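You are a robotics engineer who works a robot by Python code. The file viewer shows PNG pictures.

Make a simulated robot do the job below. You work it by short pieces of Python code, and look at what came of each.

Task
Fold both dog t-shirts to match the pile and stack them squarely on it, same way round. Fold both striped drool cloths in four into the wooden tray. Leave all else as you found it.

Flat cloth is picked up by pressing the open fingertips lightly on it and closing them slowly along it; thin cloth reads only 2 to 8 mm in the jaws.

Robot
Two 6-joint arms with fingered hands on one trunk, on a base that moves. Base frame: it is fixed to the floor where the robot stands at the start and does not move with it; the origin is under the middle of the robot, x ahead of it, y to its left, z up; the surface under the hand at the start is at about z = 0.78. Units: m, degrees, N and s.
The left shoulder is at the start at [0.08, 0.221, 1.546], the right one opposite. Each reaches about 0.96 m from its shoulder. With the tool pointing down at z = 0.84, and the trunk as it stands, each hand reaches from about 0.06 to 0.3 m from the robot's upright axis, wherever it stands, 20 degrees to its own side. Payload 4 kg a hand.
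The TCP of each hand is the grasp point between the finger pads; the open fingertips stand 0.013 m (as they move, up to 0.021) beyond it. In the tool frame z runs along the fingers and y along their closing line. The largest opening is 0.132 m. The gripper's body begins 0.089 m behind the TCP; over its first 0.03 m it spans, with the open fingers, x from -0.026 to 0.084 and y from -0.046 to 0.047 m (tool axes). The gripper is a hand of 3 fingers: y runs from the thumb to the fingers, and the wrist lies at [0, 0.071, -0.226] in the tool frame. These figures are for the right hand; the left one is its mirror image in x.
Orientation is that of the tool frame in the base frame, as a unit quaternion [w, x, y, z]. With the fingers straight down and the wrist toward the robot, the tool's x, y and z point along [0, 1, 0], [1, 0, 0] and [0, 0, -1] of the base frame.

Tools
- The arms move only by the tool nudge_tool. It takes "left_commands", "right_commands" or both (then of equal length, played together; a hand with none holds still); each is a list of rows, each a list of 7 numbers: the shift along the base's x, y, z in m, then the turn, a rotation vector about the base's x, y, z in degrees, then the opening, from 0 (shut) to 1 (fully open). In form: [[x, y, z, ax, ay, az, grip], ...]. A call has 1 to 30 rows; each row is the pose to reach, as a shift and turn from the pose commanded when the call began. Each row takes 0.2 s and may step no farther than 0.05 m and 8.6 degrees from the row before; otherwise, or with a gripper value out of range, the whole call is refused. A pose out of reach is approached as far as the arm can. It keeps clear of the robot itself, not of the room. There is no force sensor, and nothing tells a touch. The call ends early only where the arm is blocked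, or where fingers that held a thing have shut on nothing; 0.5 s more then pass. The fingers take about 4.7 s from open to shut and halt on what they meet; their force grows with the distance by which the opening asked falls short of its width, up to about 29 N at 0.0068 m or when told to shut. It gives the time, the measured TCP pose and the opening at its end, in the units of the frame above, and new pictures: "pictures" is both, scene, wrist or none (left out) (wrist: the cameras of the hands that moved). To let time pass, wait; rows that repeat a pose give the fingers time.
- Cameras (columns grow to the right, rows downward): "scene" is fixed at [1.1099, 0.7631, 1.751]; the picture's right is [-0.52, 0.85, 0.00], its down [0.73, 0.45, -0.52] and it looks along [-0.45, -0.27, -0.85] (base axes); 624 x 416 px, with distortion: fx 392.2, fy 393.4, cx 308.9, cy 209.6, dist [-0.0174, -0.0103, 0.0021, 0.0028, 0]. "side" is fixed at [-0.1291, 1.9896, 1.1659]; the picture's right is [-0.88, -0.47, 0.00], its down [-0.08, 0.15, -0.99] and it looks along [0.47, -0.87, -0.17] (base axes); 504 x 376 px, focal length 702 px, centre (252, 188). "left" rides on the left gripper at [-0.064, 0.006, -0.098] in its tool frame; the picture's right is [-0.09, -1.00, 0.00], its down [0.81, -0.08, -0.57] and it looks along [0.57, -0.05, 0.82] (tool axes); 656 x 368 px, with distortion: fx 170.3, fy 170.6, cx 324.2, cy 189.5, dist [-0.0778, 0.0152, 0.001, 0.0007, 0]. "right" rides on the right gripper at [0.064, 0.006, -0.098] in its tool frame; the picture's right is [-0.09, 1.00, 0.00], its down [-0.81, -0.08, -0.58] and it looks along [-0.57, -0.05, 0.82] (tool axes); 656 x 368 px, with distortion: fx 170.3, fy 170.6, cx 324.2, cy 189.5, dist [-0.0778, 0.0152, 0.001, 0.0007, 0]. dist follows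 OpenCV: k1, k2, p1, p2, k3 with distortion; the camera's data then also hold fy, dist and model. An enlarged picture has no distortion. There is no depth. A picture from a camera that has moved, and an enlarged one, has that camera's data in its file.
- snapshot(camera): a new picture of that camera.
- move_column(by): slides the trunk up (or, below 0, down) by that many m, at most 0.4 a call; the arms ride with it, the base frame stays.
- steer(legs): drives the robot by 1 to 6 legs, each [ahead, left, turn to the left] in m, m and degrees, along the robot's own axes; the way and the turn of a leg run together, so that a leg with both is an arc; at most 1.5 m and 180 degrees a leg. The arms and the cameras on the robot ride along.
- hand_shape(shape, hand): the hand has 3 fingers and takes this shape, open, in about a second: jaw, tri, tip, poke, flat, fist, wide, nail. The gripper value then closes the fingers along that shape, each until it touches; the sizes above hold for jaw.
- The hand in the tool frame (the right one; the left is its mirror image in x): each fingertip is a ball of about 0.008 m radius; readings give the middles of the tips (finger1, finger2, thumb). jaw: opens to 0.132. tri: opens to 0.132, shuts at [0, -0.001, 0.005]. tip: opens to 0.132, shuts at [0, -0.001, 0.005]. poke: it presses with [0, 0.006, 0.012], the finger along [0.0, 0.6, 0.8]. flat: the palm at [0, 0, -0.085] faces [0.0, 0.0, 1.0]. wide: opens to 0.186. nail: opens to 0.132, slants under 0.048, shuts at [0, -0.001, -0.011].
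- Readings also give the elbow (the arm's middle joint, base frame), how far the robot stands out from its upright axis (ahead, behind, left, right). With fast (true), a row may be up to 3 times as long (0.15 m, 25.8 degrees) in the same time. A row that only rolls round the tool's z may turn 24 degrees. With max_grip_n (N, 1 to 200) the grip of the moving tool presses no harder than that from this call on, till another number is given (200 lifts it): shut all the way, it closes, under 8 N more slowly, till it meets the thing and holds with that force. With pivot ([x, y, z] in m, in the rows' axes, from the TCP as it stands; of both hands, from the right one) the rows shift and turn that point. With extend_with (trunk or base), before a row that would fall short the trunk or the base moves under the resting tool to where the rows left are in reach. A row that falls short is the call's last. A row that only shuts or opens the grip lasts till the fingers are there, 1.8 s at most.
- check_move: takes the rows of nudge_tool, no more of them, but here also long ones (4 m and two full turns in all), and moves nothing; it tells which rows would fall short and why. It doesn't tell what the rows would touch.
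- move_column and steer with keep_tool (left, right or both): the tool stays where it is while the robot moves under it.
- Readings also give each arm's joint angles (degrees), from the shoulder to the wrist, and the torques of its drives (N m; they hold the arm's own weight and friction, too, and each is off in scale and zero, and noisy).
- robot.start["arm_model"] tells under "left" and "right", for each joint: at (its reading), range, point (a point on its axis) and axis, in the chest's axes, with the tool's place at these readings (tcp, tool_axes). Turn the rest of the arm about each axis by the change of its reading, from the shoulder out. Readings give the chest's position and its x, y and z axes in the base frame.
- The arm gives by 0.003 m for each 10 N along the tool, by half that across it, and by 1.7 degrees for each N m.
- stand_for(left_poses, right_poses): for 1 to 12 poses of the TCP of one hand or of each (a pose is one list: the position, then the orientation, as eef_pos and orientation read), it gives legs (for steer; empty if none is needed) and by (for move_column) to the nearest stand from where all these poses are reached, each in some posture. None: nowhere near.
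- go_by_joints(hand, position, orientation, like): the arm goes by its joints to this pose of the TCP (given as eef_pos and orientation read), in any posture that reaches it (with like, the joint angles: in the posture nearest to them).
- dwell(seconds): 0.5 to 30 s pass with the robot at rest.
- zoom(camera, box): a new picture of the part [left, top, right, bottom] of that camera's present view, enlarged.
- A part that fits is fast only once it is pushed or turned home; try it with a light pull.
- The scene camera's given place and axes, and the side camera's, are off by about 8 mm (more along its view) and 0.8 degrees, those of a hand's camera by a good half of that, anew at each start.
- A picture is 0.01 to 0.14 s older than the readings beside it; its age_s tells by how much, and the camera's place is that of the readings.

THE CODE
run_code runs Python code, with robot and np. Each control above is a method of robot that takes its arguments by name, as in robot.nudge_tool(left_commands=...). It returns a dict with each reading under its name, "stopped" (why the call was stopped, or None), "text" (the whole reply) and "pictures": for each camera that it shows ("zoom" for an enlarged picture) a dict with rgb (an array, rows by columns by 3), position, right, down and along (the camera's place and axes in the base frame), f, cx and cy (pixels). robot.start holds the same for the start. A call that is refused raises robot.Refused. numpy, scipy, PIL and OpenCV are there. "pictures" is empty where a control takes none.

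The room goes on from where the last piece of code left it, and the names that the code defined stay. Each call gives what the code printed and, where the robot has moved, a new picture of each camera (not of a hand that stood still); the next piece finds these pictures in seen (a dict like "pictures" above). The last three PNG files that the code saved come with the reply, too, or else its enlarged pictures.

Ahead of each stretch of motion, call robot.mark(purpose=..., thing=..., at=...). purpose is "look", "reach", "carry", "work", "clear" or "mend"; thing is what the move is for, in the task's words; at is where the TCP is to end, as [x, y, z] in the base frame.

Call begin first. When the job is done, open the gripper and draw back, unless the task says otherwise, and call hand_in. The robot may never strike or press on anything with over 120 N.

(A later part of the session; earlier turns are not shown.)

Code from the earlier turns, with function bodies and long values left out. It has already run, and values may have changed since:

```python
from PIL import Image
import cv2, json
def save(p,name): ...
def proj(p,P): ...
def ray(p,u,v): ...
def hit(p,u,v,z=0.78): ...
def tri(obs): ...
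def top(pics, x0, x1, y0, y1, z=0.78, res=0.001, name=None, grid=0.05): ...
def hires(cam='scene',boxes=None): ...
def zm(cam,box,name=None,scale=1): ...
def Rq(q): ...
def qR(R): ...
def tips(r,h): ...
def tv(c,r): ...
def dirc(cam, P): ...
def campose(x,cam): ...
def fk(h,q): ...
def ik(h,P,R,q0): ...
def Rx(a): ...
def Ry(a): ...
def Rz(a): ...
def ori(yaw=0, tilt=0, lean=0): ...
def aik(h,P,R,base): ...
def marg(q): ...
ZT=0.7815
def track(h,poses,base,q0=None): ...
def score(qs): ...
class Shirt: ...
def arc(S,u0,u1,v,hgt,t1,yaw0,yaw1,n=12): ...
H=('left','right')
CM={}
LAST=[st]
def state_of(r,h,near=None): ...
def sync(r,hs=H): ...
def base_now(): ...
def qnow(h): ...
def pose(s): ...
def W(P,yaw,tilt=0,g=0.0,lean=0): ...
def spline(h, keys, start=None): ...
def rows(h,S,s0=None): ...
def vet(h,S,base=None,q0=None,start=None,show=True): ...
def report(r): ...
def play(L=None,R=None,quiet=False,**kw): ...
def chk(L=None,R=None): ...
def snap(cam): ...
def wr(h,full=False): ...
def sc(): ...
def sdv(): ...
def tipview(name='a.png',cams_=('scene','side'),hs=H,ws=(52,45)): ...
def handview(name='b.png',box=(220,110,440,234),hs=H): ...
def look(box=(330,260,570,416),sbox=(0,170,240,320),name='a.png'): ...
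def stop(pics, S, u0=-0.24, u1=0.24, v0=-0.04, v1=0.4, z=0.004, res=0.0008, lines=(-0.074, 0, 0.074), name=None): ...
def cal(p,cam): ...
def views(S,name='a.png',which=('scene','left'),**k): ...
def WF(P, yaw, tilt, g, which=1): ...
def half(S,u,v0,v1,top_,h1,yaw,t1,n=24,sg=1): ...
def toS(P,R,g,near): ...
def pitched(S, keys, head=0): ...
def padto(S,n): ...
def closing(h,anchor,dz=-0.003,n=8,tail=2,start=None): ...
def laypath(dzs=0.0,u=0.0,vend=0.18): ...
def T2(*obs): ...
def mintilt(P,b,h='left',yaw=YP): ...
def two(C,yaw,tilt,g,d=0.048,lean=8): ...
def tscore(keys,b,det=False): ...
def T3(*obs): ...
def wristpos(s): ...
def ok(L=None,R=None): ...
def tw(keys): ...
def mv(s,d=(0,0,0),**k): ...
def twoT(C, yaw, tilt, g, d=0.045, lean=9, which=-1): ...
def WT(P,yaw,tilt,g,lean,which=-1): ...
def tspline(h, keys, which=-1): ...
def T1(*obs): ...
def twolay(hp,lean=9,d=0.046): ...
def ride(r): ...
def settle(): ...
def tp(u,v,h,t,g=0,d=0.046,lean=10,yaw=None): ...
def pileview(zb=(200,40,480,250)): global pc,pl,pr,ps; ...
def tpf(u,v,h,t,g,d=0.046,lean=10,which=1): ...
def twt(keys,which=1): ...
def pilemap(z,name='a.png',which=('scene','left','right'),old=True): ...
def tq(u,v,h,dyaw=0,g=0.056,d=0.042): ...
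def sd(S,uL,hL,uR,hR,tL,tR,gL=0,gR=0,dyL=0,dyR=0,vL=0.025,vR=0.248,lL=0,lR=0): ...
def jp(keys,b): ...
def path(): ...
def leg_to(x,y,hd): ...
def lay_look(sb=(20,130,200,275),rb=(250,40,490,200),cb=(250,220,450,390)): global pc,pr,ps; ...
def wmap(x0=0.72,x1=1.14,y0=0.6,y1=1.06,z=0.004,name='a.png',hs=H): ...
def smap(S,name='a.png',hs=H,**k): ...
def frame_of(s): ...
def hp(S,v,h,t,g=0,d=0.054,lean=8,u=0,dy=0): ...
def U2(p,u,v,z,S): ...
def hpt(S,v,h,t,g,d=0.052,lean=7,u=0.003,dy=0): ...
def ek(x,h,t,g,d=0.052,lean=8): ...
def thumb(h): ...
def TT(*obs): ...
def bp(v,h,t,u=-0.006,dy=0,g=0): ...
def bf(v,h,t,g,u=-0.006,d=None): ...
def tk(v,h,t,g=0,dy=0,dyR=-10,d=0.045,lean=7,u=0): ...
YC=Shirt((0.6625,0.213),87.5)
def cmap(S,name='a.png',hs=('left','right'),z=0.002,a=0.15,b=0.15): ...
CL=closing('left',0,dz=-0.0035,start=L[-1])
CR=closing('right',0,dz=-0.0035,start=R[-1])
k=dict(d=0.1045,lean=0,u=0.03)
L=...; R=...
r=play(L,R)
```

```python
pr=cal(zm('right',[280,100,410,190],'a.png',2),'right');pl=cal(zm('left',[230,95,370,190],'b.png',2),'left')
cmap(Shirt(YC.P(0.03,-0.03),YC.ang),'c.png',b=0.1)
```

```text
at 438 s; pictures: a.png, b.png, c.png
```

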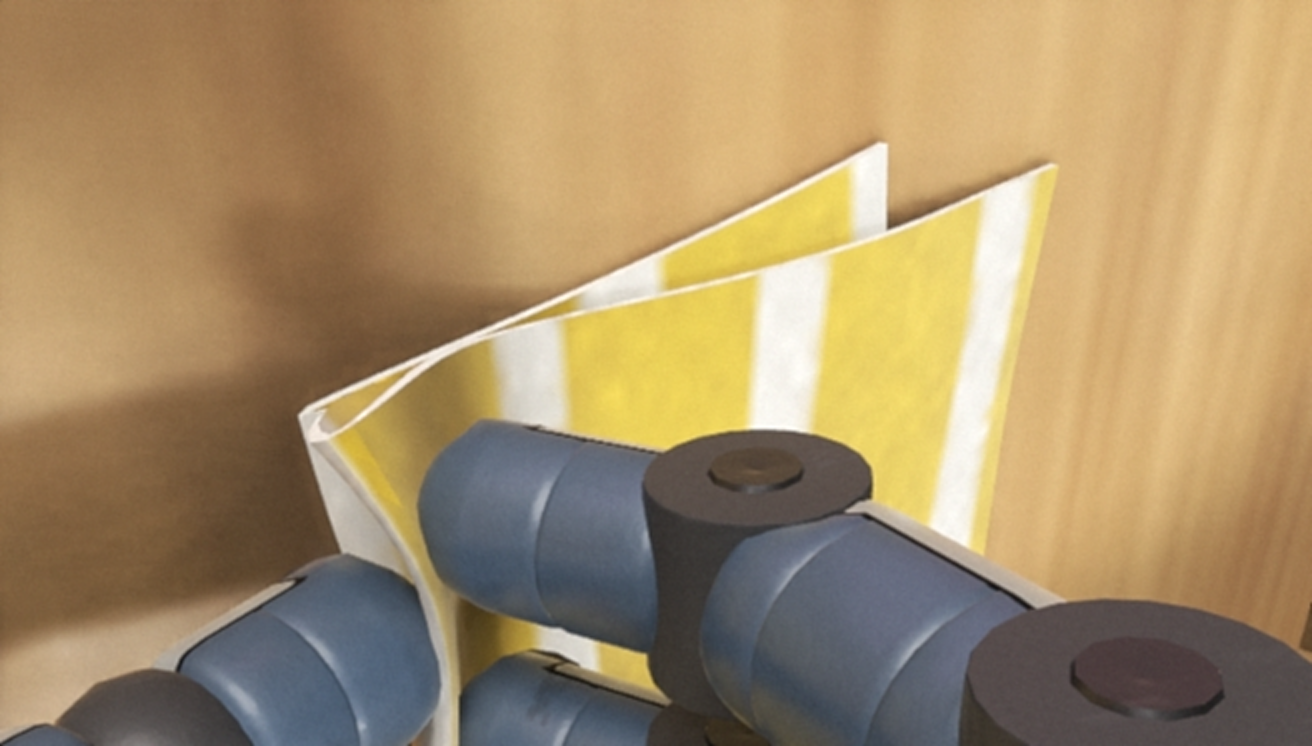

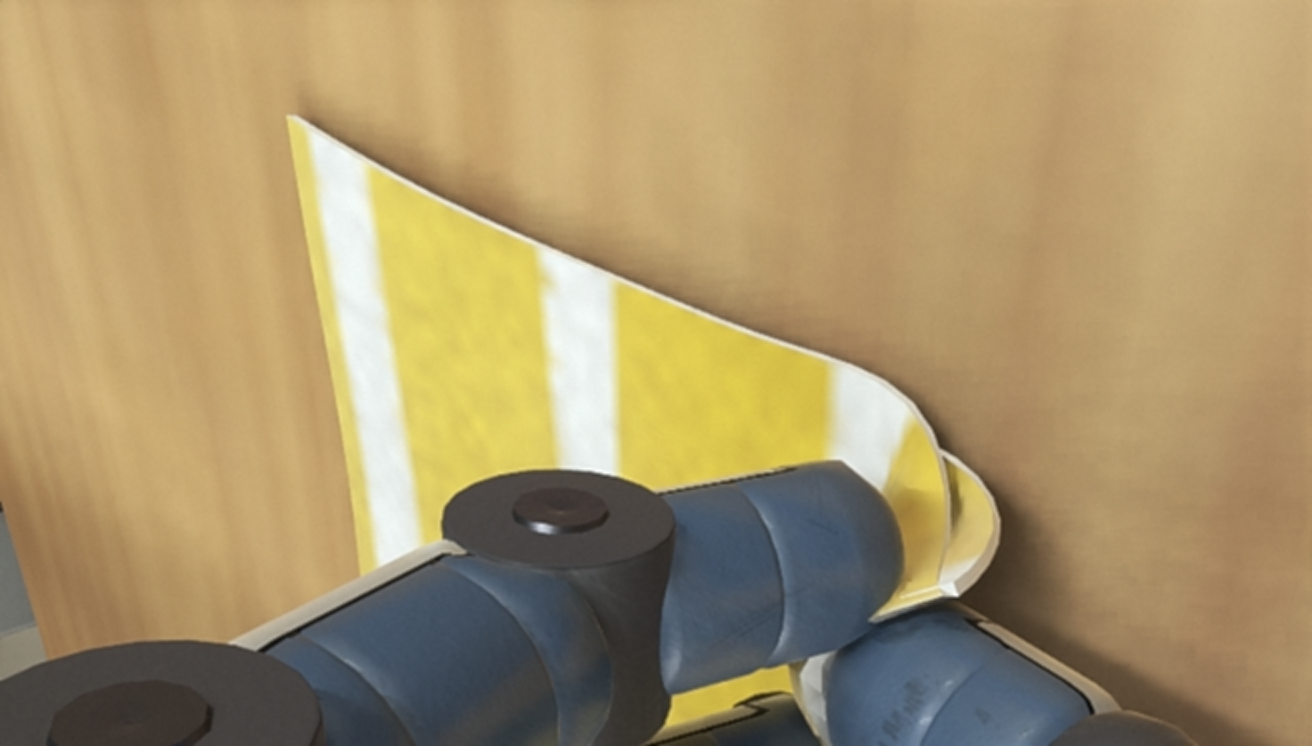

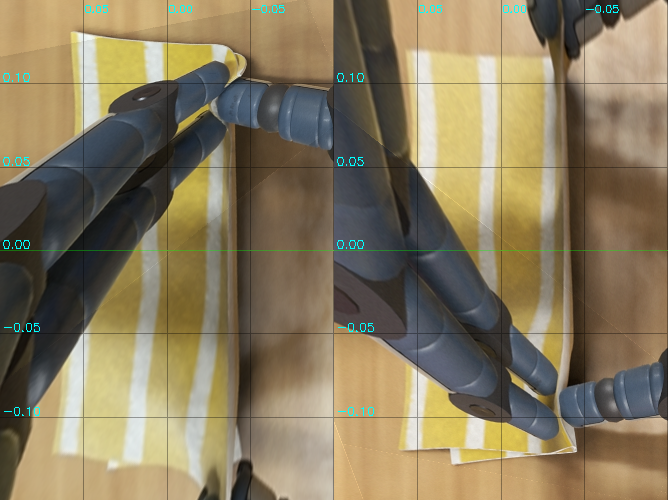

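```python
robot.mark(purpose='mend',thing='yellow striped drool cloth, lay it again with the edges level',at=YC.P(0.134,0.05,0.026).tolist())
L,R=tw([(6,hp(YC,-0.066,0.10,14,**k)),(10,hp(YC,-0.055,0.135,-10,**k)),(17,hp(YC,-0.04,0.125,-46,**k))])
vet('left',L);vet('right',R);ok(L,R);r=play(L,R);handview('b.png',box=(200,60,470,212));ps=cal(zm('side',[210,130,350,235],'c.png',2),'side');pc=cal(zm('scene',[160,150,290,260],'a.png',2),'scene')
```

```text
left step 0.017 6.8 margin [77. 34. 29. 58. 37.  2.] min|q5| 27.0 dq 22.0 end [ -30.  -32.  108. -106.  -31.  -69.]
right step 0.017 6.8 margin [59. 41. 32. 69. 37. 11.] min|q5| 44.0 dq 14.0 end [-48. -25. 104. -95. -48. -79.]
left [0.707  0.3456 0.907 ] [-1.826e+02 -4.610e+01  1.000e-01] err [-1.3 -0.   0.5] open 0.0069 tipz [0.1105 0.1104 0.1214] q [-30.8, -31.6, 0.0, 108.0, -104.9, -31.5, -70.3]
right [0.6988 0.137  0.9071] [177.4 -46.1  -0.2] err [-0.4  0.2  0.6] open 0.0088 tipz [0.1094 0.1095 0.1224] q [-47.7, -25.2, 0.0, 104.4, -94.5, -48.1, -78.7]
t 442.7 base [0.2736, 0.224, -2.2] cz 1.4695 stopped None
at 444 s; pictures: scene, right, left, side, b.png, c.png, a.png
```

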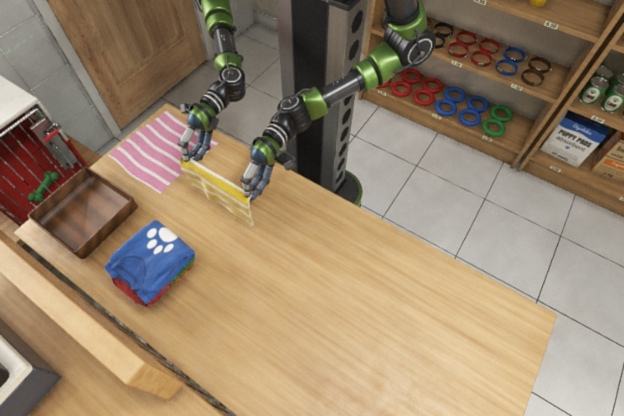

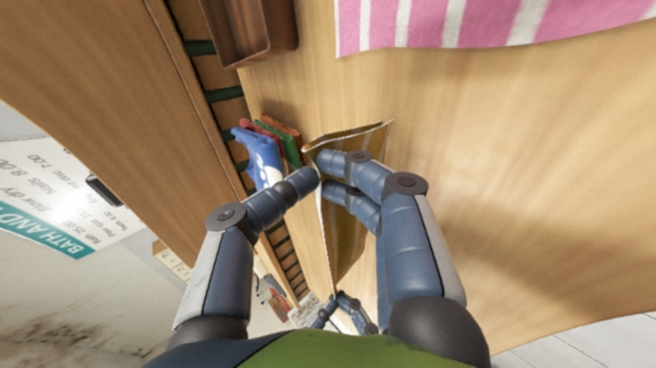

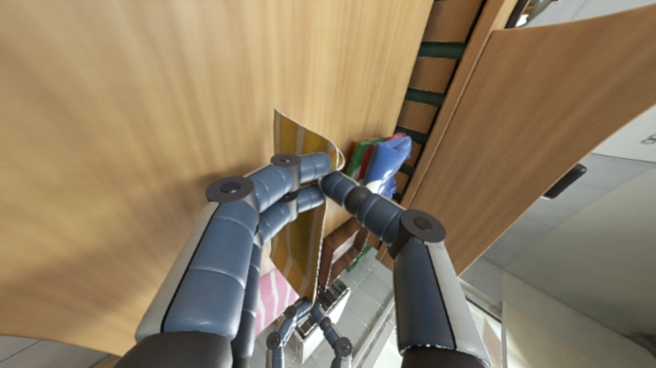

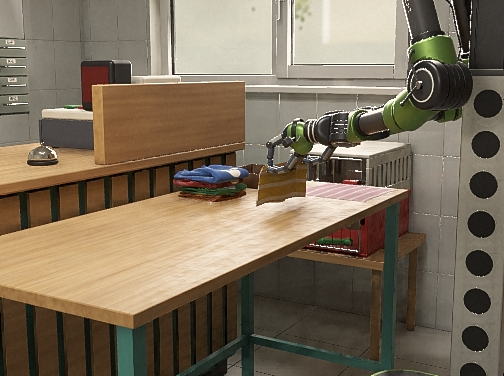

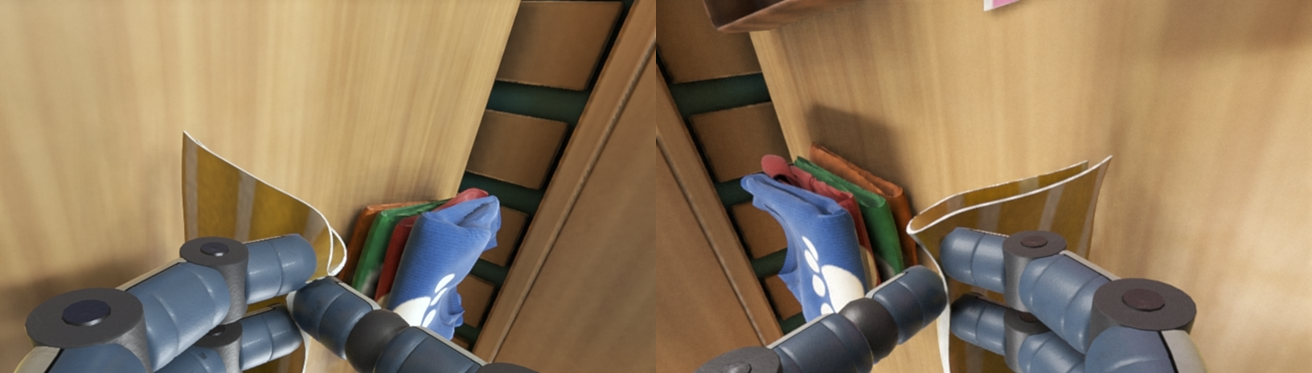

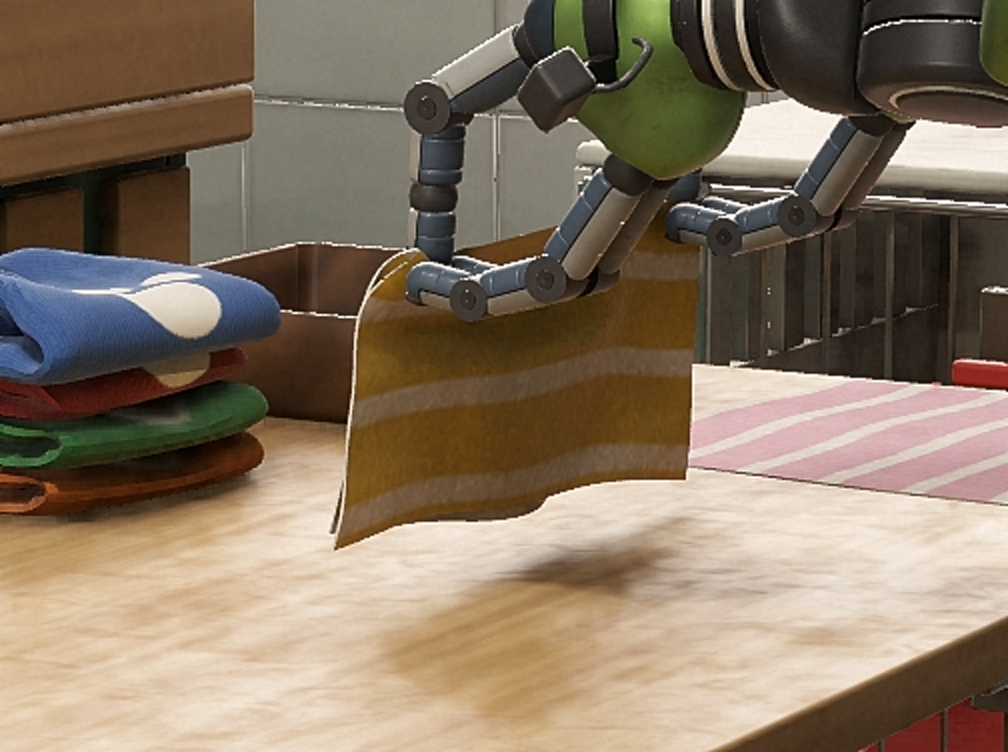

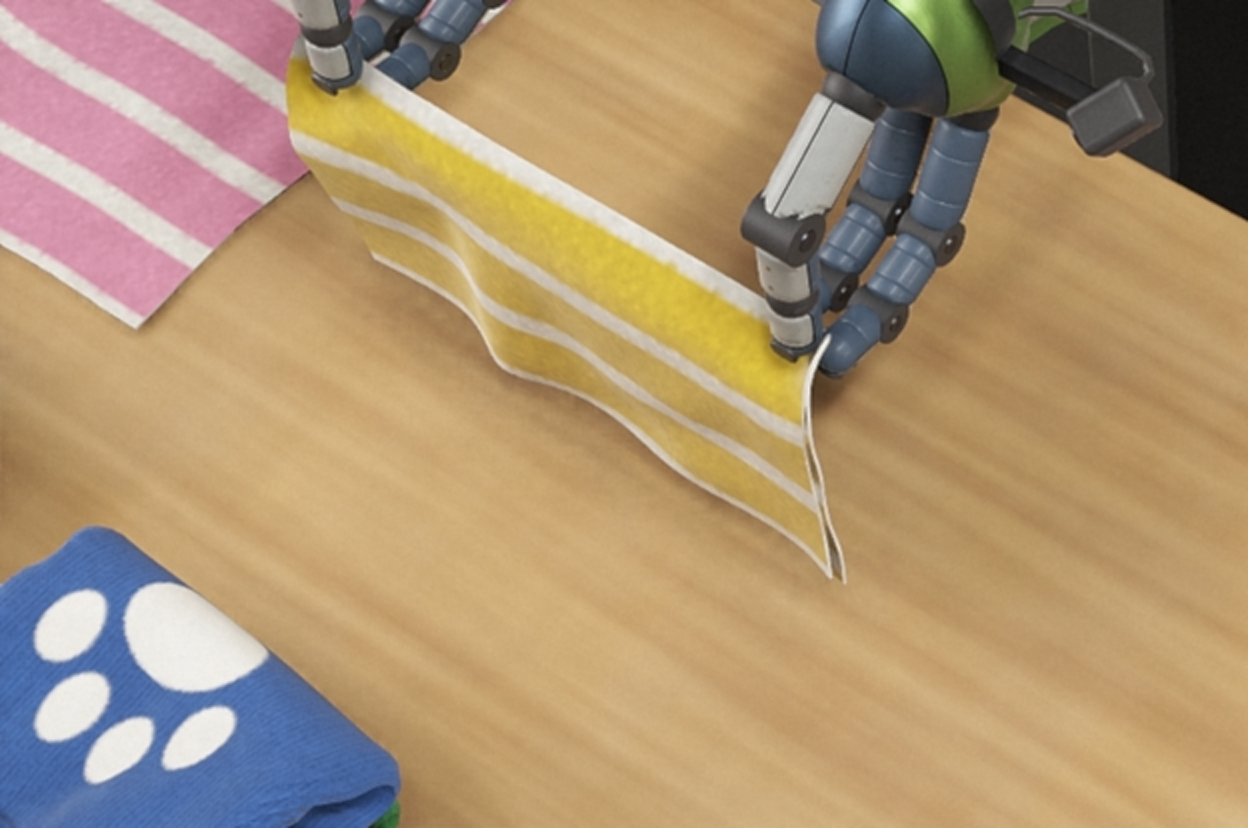

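```python
L,R=tw([(4,hp(YC,-0.015,0.098,-46,**k)),(8,hp(YC,0.02,0.07,-46,**k)),(13,hp(YC,0.052,0.028,-44,**k))])
vet('left',L);vet('right',R);ok(L,R);r=play(L,R);handview('b.png',box=(200,60,470,212));ps=cal(zm('side',[240,150,380,255],'c.png',2),'side');pc=cal(zm('scene',[170,140,300,250],'a.png',2),'scene')
```

```text
left step 0.014 0.6 margin [ 49.  31.  39.  54.  55. 103.] min|q5| 31.0 dq 3.0 end [ -58.  -34.   91. -103.  -60.  -56.]
right step 0.014 0.6 margin [35. 39. 43. 67. 43. 93.] min|q5| 48.0 dq 3.0 end [-72. -25.  88. -93. -72. -63.]
left [0.616  0.35   0.8099] [-182.6  -44.1   -0. ] err [-0.4  0.4  0.4] open 0.0069 tipz [0.0135 0.0134 0.0242] q [-58.3, -33.5, 0.0, 91.6, -102.9, -59.8, -56.3]
right [0.607  0.1411 0.8098] [177.4 -44.4  -0. ] err [-0.3  0.3  0.3] open 0.0088 tipz [0.0123 0.0123 0.0249] q [-72.2, -25.3, 0.0, 87.7, -93.0, -71.9, -62.7]
t 446.9 base [0.2736, 0.224, -2.2] cz 1.4695 stopped None
at 447 s; pictures: scene, right, left, side, b.png, c.png, a.png
```

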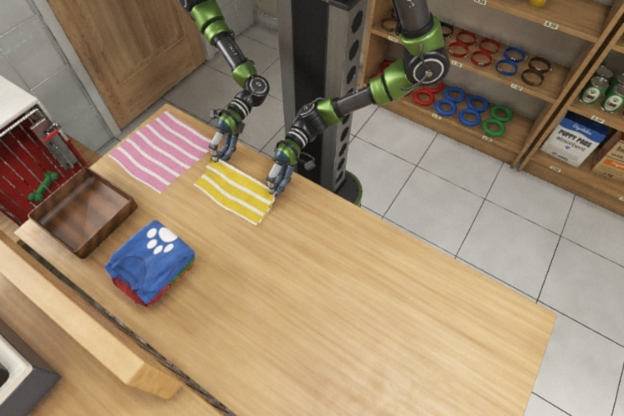

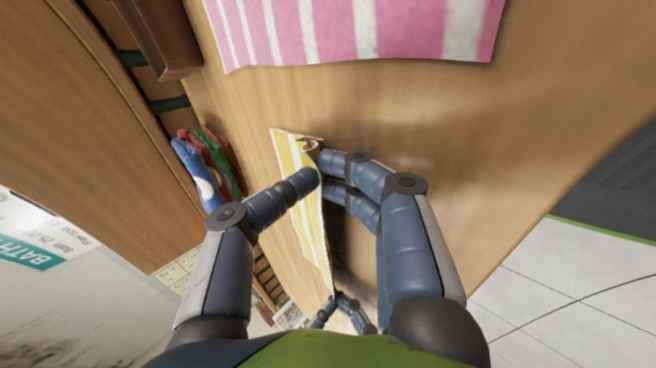

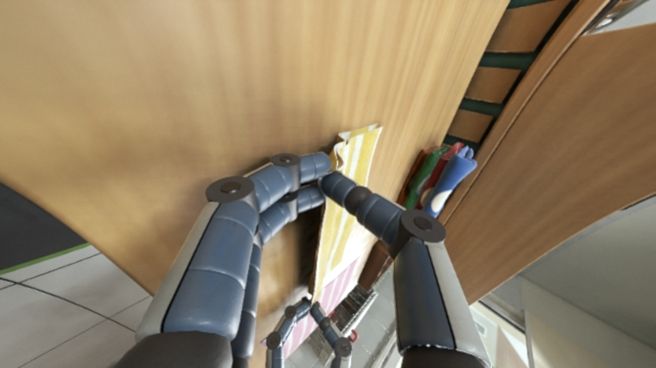

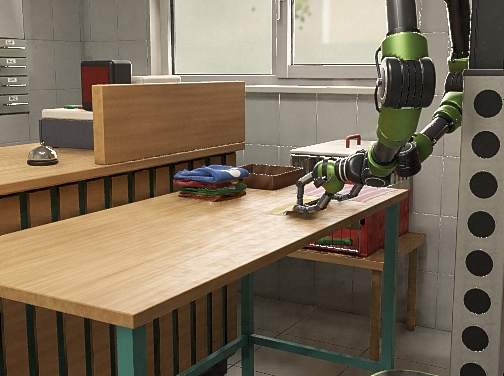

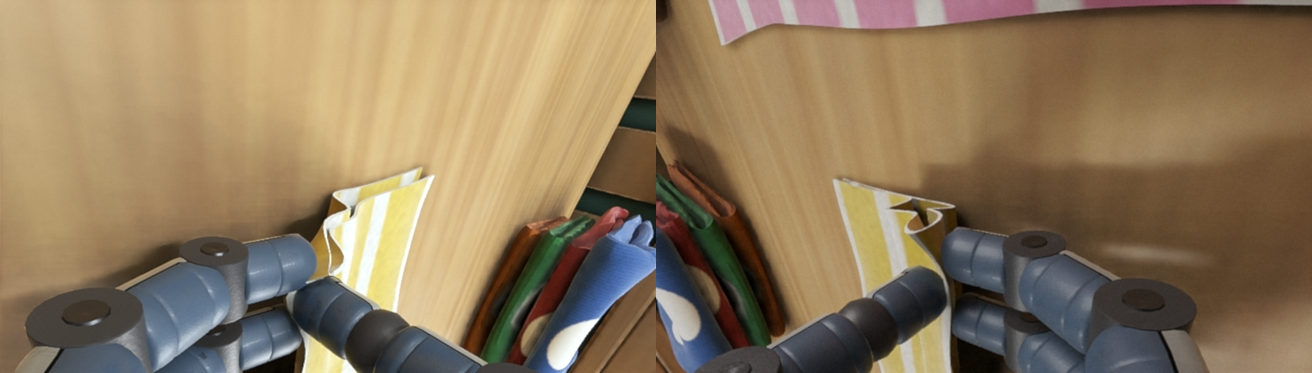

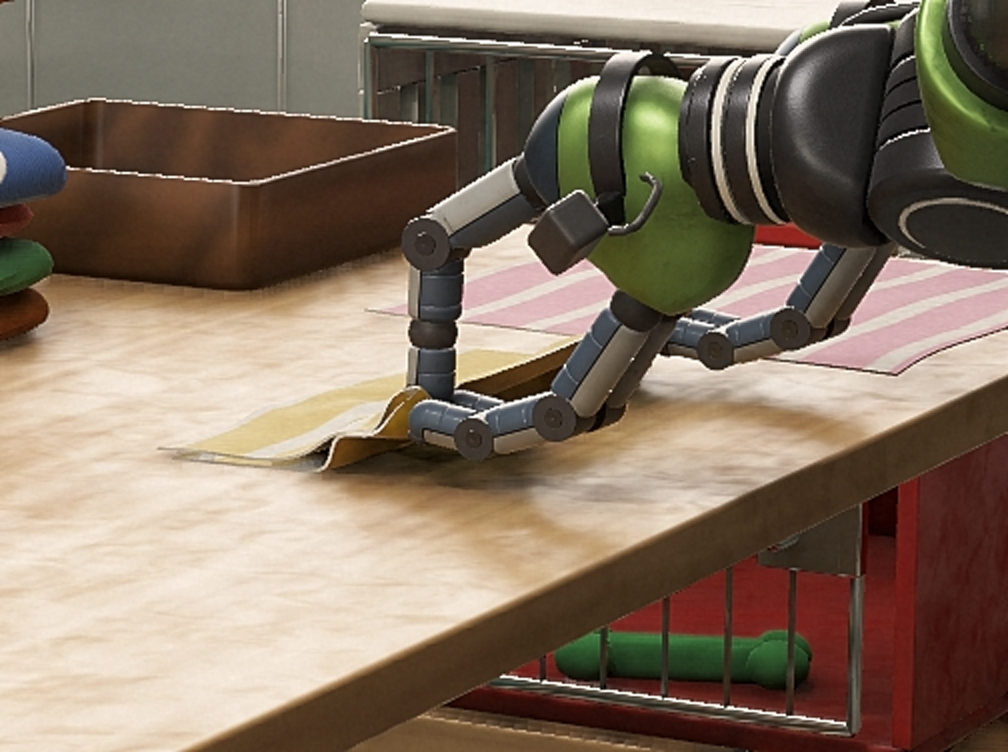

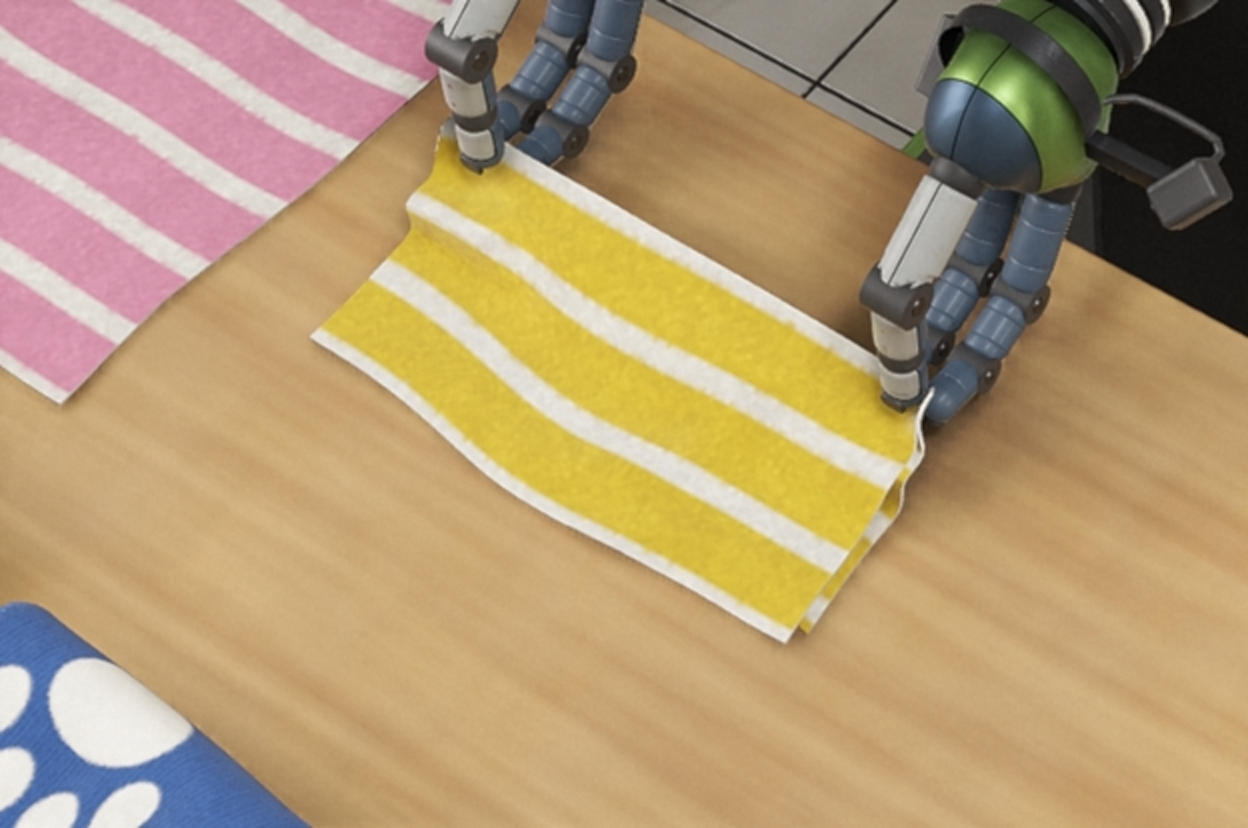

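```python
robot.mark(purpose='clear',thing='yellow striped drool cloth, first fold',at=YC.P(0.134,0.07,0.03).tolist())
S={}
for h in H:
    s=CM[h];a=thumb(h)
    S[h]=tspline(h,[(6,W(a+[0,0,-0.004],s[3],-16,0.03,0))])
vet('left',S['left']);vet('right',S['right']);ok(S['left'],S['right']);play(S['left'],S['right'],quiet=True)
robot.mark(purpose='reach',thing='yellow striped drool cloth, middle of the strip',at=[0.657,0.245,ZT+0.012])
L=spline('left',[(3,mv(CM['left'],(0.004,-0.005,0.035),yaw=-172,tilt=-9,g=0.042)),(15,W([0.655,0.25,ZT+0.05],-92.5,1,0.096))])
R=padto(spline('right',[(3,mv(CM['right'],(0.004,-0.005,0.035),tilt=-9)),(12,W([0.66,0.03,ZT+0.09],168,0,0.026))]),len(L))
vet('left',L);vet('right',R);ok(L,R);r=play(L,R)
Y2=Shirt((0.657,0.245),87.5);cmap(Y2,hs=('left','scene'),b=0.11)
```

```text
left step 0.004 6.7 margin [49. 31. 40. 61. 55. 63.] min|q5| 36.0 dq 15.0 end [ -35.  -34.  107.  -55.  -36. -109.]
right step 0.004 6.7 margin [35. 38. 43. 71. 43. 73.] min|q5| 53.0 dq 10.0 end [-54. -27. 104. -57. -53. -99.]
left step 0.017 9.0 margin [ 66.  32.  33. 109.   2.  55.] min|q5| 36.0 dq 8.0 end [ -39.    1.   89.  -32. -113.  -58.]
right step 0.02 3.0 margin [ 53.  39.  31. 107.  57.  19.] min|q5| 53.0 dq 8.0 end [ -13.  -20.  115.  -17.  -58. -153.]
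Traceback (most recent call last):
  File "code160", line 10, in <module>
    vet('left',L);vet('right',R);ok(L,R);r=play(L,R)
                                           ~~~~^^^^^
  File "code11", line 47, in play
    r=robot.nudge_tool(**{h+'_commands':rows(h,S[h][a:b]) for h in S},pictures='none',**kw)
Refused: row 7 steps farther than a row can; nothing moved
at 449 s; pictures: scene, right, left, side
```

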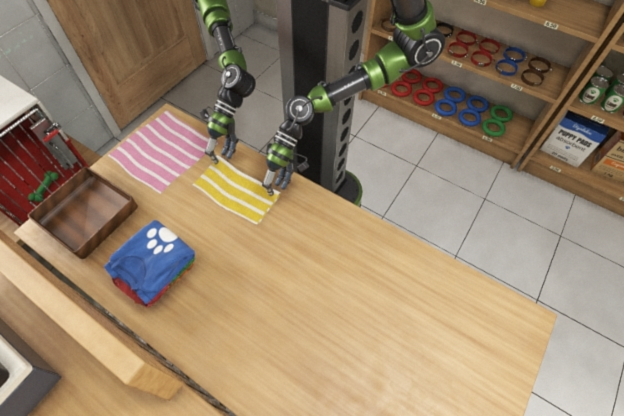

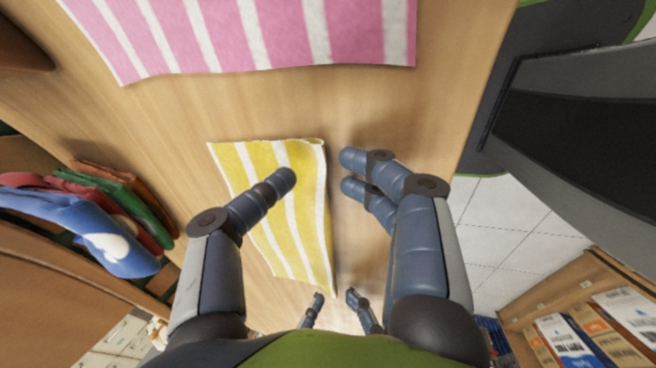

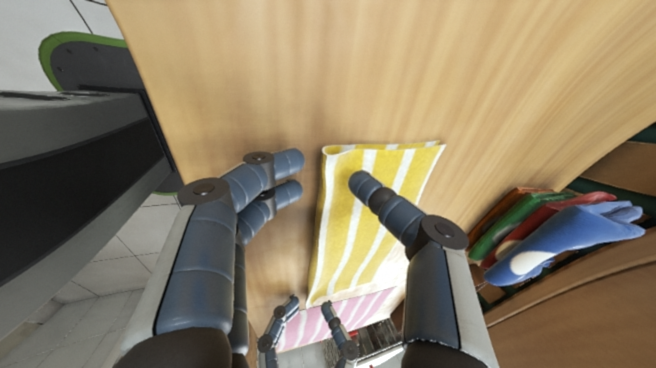

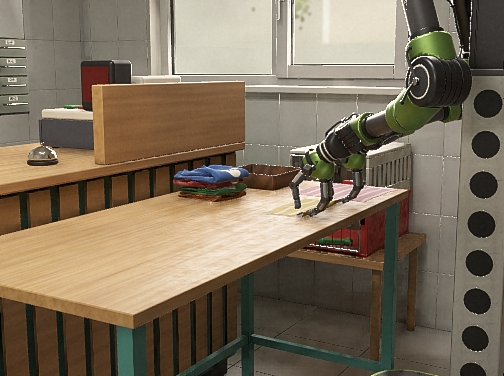

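```python
print(CM)
report(LAST[0]) if True else None
```

```text
{'left': array([ 6.01631208e-01,  3.50285725e-01,  8.05894806e-01, -1.82500000e+02,
       -1.60000000e+01,  0.00000000e+00,  3.00000000e-02]), 'right': array([ 5.92514756e-01,  1.41484647e-01,  8.05894806e-01,  1.77500000e+02,
       -1.60000000e+01,  0.00000000e+00,  3.00000000e-02])}
left [0.601  0.3504 0.8065] [-182.5  -16.1   -0. ] err [-0.6  0.1  0.6] open 0.0282 tipz [0.0048 0.0053 0.02  ] q [-36.2, -34.0, 0.0, 107.5, -54.9, -36.6, -109.2]
right [0.5923 0.1419 0.8065] [177.7 -16.1  -0.2] err [-0.2  0.4  0.6] open 0.0301 tipz [0.0059 0.006  0.0197] q [-53.4, -27.2, 0.0, 104.0, -57.1, -52.4, -99.7]
t 448.7 base [0.2736, 0.224, -2.2] cz 1.4695 stopped None
at 449 s; pictures: none, as the robot has not moved
```

```python
p=robot.snapshot(camera='scene')['pictures']['scene'];Image.fromarray(cv2.resize(p['rgb'],None,fx=2,fy=2,interpolation=cv2.INTER_CUBIC)).save('a.png')
zm('side',[240,150,380,255],'b.png')
zm('scene',[170,140,300,250],'c.png')
```

```text
at 449 s; pictures: a.png, b.png, c.png
```

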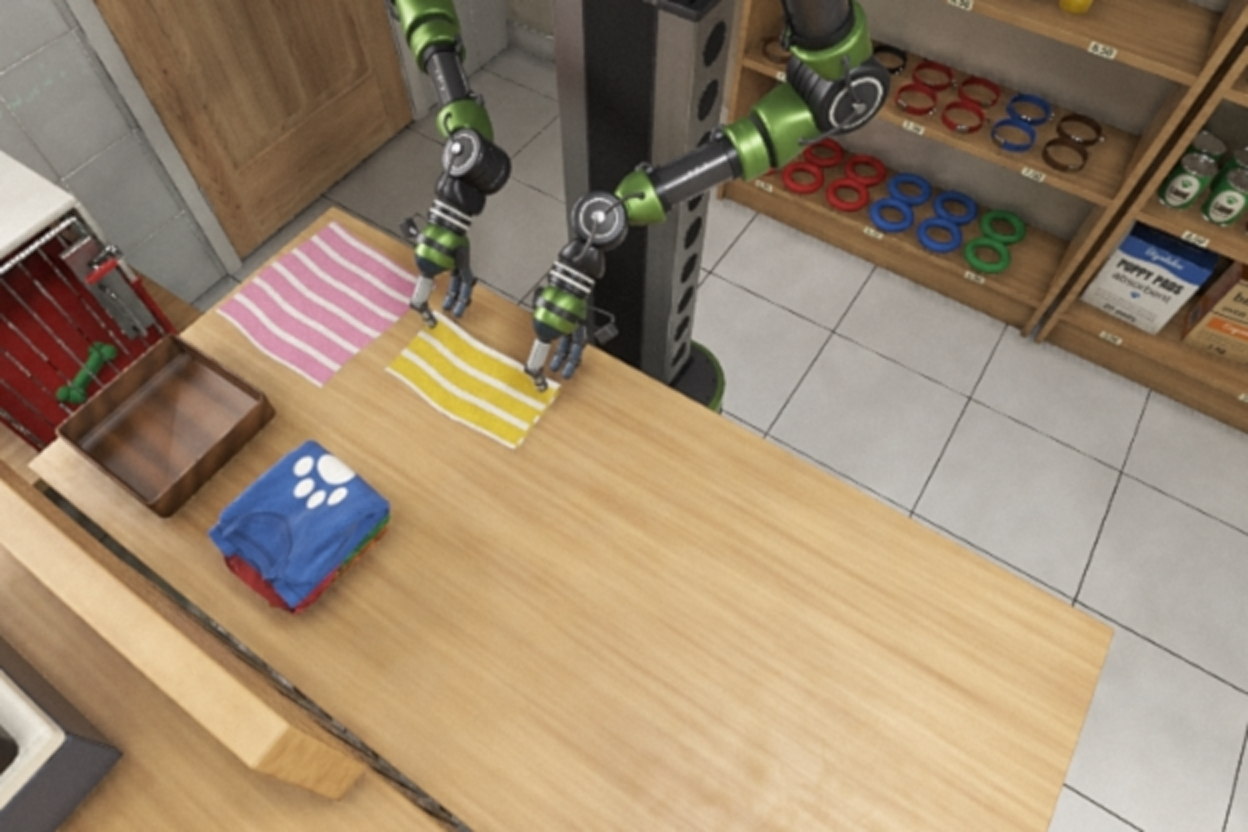

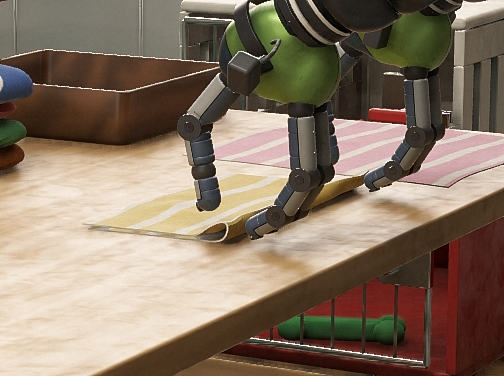

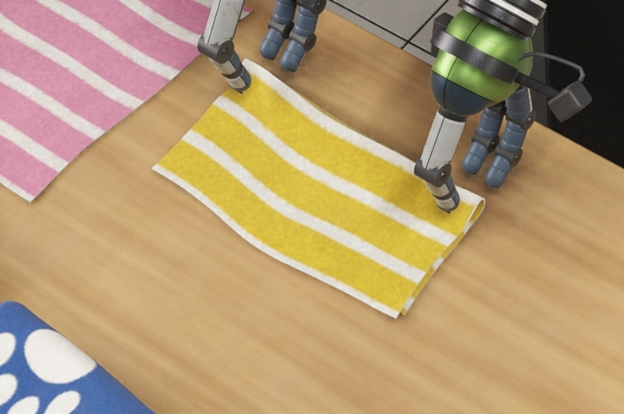

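```python
for y0,ln in [(-95,0),(-98,0),(-100,0),(-98,3),(-98,-3)]:
    print(y0,ln)
    L=spline('left',[(3,mv(CM['left'],(0.004,-0.005,0.035),yaw=-173,tilt=-9,g=0.042)),(18,W([0.655,0.25,ZT+0.045],y0,1,0.096,ln)),(22,W([0.655,0.25,ZT+0.012],y0,1,0.096,ln))])
    q=vet('left',L)
    if q is not None:
        L2=spline('left',[(16,W([0.70,0.24,ZT+0.012],y0-90,1,0.096,ln))],start=L[-1]);vet('left',L2,q0=q[-1],start=L[-1])
R=padto(spline('right',[(3,mv(CM['right'],(0.004,-0.005,0.035),tilt=-9)),(12,W([0.66,0.03,ZT+0.09],168,0,0.026))]),len(L));vet('right',R)
YS=Shirt((0.657,0.245),87.5)
cmap(YS,'a.png',hs=('scene','left','right'),z=0.004,a=0.16,b=0.11)
```

```text
-95 0
left step 0.017 7.1 margin [ 66.  32.  33. 109.   4.  54.] min|q5| 36.0 dq 7.0 end [ -40.    2.   82.  -32. -107.  -56.]
left step 0.004 8.4 margin [ 67.  60.  57. 125.   8.  32.] min|q5| 51.0 dq 8.0 end [ -33.   -6.   90.  -24.  -51. -140.]
-98 0
left step 0.017 6.8 margin [ 66.  32.  33. 109.   5.  54.] min|q5| 36.0 dq 7.0 end [ -40.    1.   82.  -33. -105.  -58.]
left step 0.004 8.4 margin [ 66.  59.  57. 125.  10.  28.] min|q5| 50.0 dq 8.0 end [ -33.   -7.   90.  -22.  -50. -144.]
-100 0
left step 0.017 6.6 margin [ 66.  32.  33. 109.   6.  54.] min|q5| 36.0 dq 7.0 end [ -40.    1.   83.  -33. -104.  -60.]
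left step 0.004 8.4 margin [ 66.  59.  56. 125.  11.  25.] min|q5| 49.0 dq 8.0 end [ -33.   -7.   91.  -20.  -49. -147.]
-98 3
left step 0.017 6.8 margin [ 66.  32.  33. 109.   6.  54.] min|q5| 36.0 dq 7.0 end [ -41.   -0.   84.  -34. -104.  -56.]
left step 0.004 8.4 margin [ 66.  59.  56. 124.  11.  26.] min|q5| 48.0 dq 8.0 end [ -31.   -7.   91.  -18.  -48. -146.]
-98 -3
left step 0.017 6.8 margin [ 66.  32.  33. 109.   4.  54.] min|q5| 36.0 dq 7.0 end [ -39.    3.   80.  -32. -107.  -61.]
left step 0.004 8.4 margin [ 67.  60.  57. 124.   8.  30.] min|q5| 52.0 dq 7.0 end [ -35.   -6.   90.  -26.  -52. -142.]
right step 0.02 3.0 margin [ 53.  39.  31. 107.  57.  19.] min|q5| 53.0 dq 8.0 end [ -13.  -20.  115.  -17.  -58. -153.]
at 449 s; pictures: a.png
```

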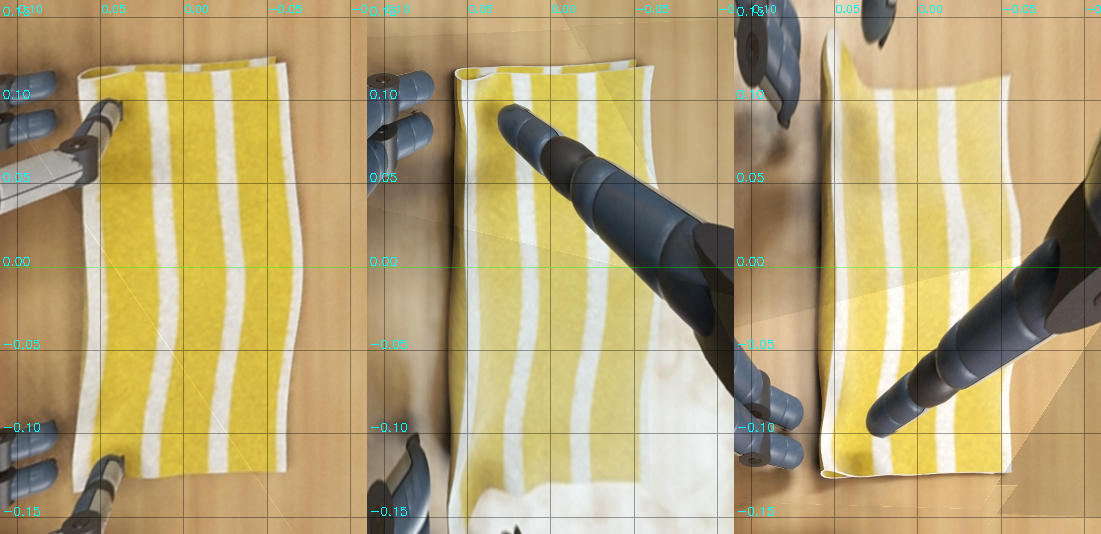

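```python
robot.mark(purpose='reach',thing='yellow drool cloth',at=[0.66,0.243,ZT+0.012])
L=spline('left',[(3,mv(CM['left'],(0.004,-0.005,0.035),yaw=-173,tilt=-9,g=0.042)),(18,W([0.66,0.243,ZT+0.04],-99,1,0.096)),(24,W([0.66,0.243,ZT+0.012],-99,1,0.096))])
R=padto(spline('right',[(3,mv(CM['right'],(0.004,-0.005,0.035),tilt=-9)),(12,W([0.66,0.03,ZT+0.09],170,0,0.026))]),len(L))
vet('left',L);vet('right',R);ok(L,R);play(L,R)
zm('side',[240,150,380,255],'b.png');zm('scene',[170,140,300,250],'c.png')
```

```text
left step 0.017 6.7 margin [ 66.  32.  33. 109.   6.  54.] min|q5| 36.0 dq 7.0 end [ -40.    2.   81.  -33. -105.  -59.]
right step 0.02 3.0 margin [ 53.  39.  31. 107.  58.  16.] min|q5| 53.0 dq 8.0 end [ -12.  -21.  115.  -15.  -57. -156.]
left [0.6597 0.2425 0.7949] [-98.9   0.5   0. ] err [-0.3 -0.5  1.4] open 0.0962 tipz [ 0.0015  0.0009 -0.0002] q [-40.7, 2.7, 0.0, 80.9, -33.2, -105.5, -58.8]
right [0.6595 0.0298 0.8715] [ 1.701e+02 -3.000e-01  1.000e-01] err [-0.5 -0.2  0. ] open 0.027 tipz [0.0771 0.0768 0.0783] q [-12.1, -20.6, 0.0, 115.6, -15.2, -57.3, -156.4]
t 454.6 base [0.2736, 0.224, -2.2] cz 1.4695 stopped None
at 455 s; pictures: scene, right, left, side, b.png, c.png
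```

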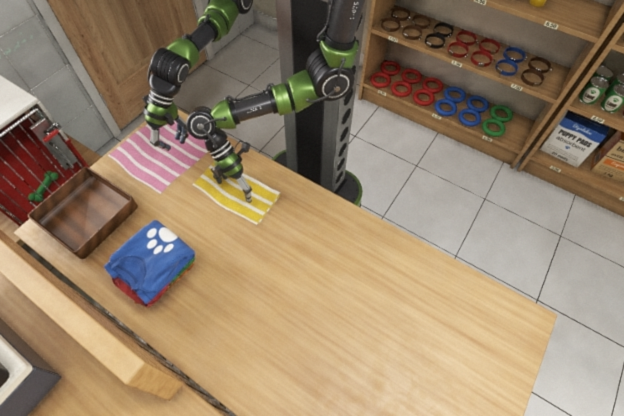

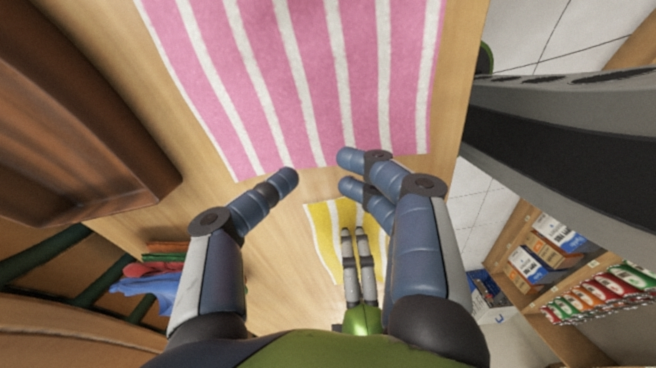

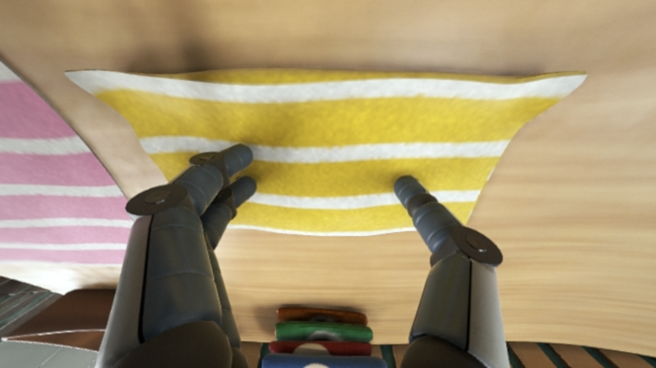

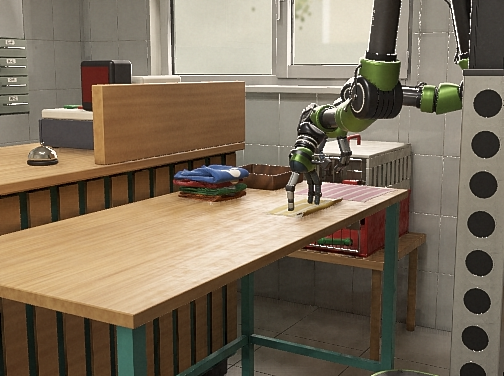

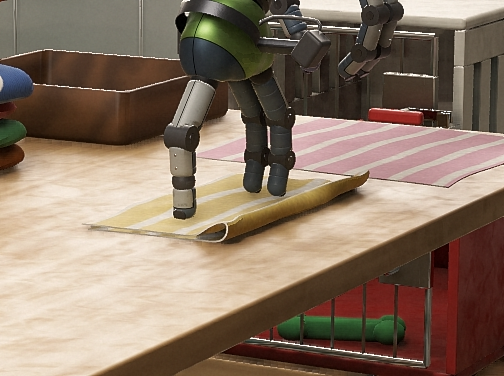

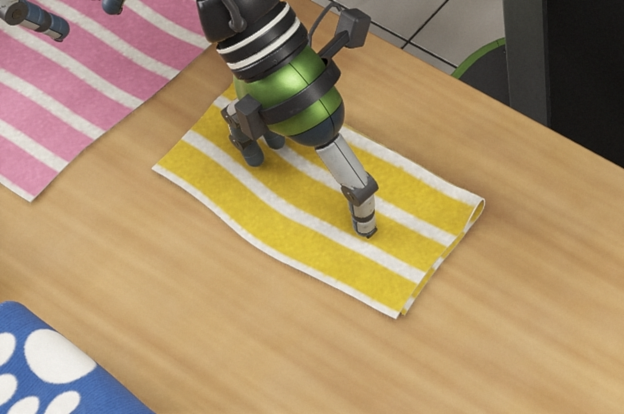

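```python
robot.mark(purpose='work',thing='yellow drool cloth',at=[0.70,0.243,ZT+0.0103])
FULL=spline('left',[(2,W([0.66,0.243,ZT+0.0103],-99,1.3,0.096)),(24,W([0.70,0.243,ZT+0.0103],-188,1.3,0.096))])
vet('left',FULL);ok(FULL)
play(FULL[:9])
print(FULL[8])
cmap(Shirt((0.68,0.243),87.5),'a.png',hs=('scene','left'),z=0.004,a=0.17,b=0.17)
```

```text
left step 0.003 6.1 margin [ 66.  59.  57. 125.  10.  28.] min|q5| 50.0 dq 6.0 end [ -32.   -7.   90.  -22.  -50. -144.]
left [0.6698 0.2426 0.7946] [-1.198e+02  1.000e+00 -1.000e-01] err [ 0.2 -0.4  2.8] open 0.0958 tipz [0.0018 0.0002 0.    ] q [-40.9, 0.3, 0.0, 83.7, -37.9, -93.7, -75.9]
right [0.6596 0.0303 0.8718] [ 1.701e+02 -3.000e-01  1.000e-01] err [-0.4  0.3  0.3] open 0.027 tipz [0.0774 0.0771 0.0786] q [-12.1, -20.6, 0.0, 115.6, -15.2, -57.3, -156.4]
t 457.3 base [0.2736, 0.224, -2.2] cz 1.4695 stopped None
[ 6.69571751e-01  2.43000000e-01  7.91800000e-01 -1.20297145e+02
  1.30000000e+00  0.00000000e+00  9.60000000e-02]
at 457 s; pictures: scene, left, side, a.png
```

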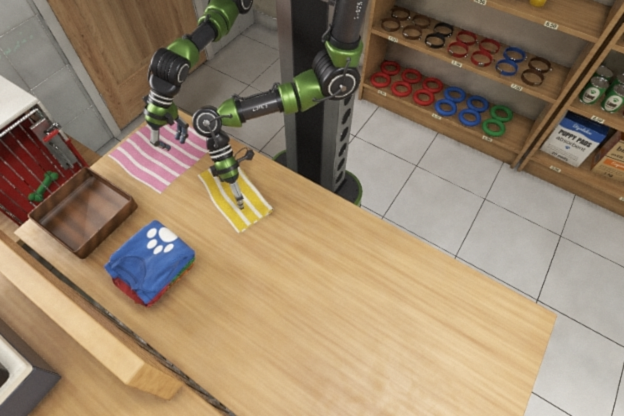

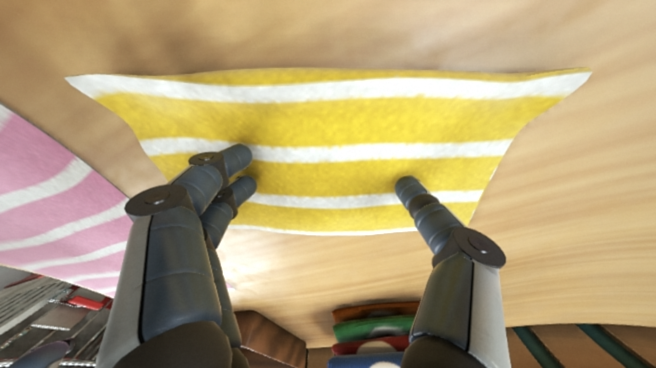

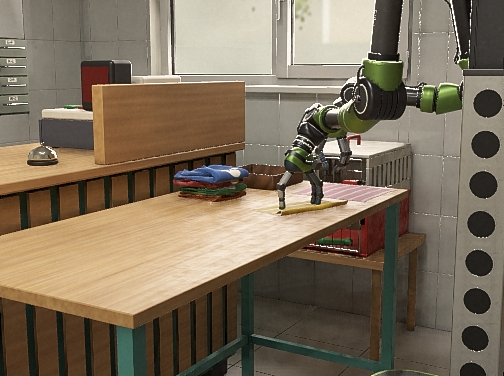

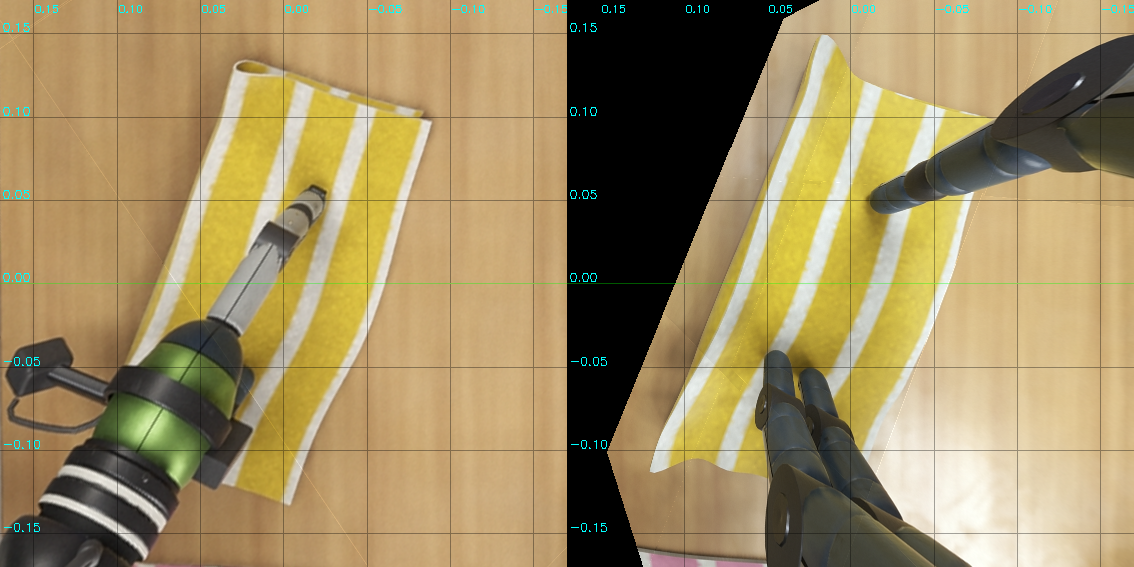

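```python
play(FULL[9:])
YS2=Shirt((0.70,0.243),88.5)
cmap(YS2,'a.png',hs=('scene','left','right'),z=0.004,a=0.11,b=0.16)
zm('side',[240,150,380,255],'b.png')
```

```text
left [0.7006 0.2423 0.795 ] [-187.7    0.7   -0.3] err [ 0.6 -0.7  3.2] open 0.093 tipz [ 0.0017 -0.0005  0.0005] q [-33.0, -6.5, 0.0, 90.9, -22.5, -50.7, -143.5]
right [0.6596 0.0304 0.8719] [ 1.701e+02 -3.000e-01  1.000e-01] err [-0.4  0.4  0.4] open 0.027 tipz [0.0775 0.0772 0.0787] q [-12.1, -20.6, 0.0, 115.6, -15.2, -57.3, -156.4]
t 461.0 base [0.2736, 0.224, -2.2] cz 1.4696 stopped None
at 461 s; pictures: scene, left, side, a.png, b.png
```

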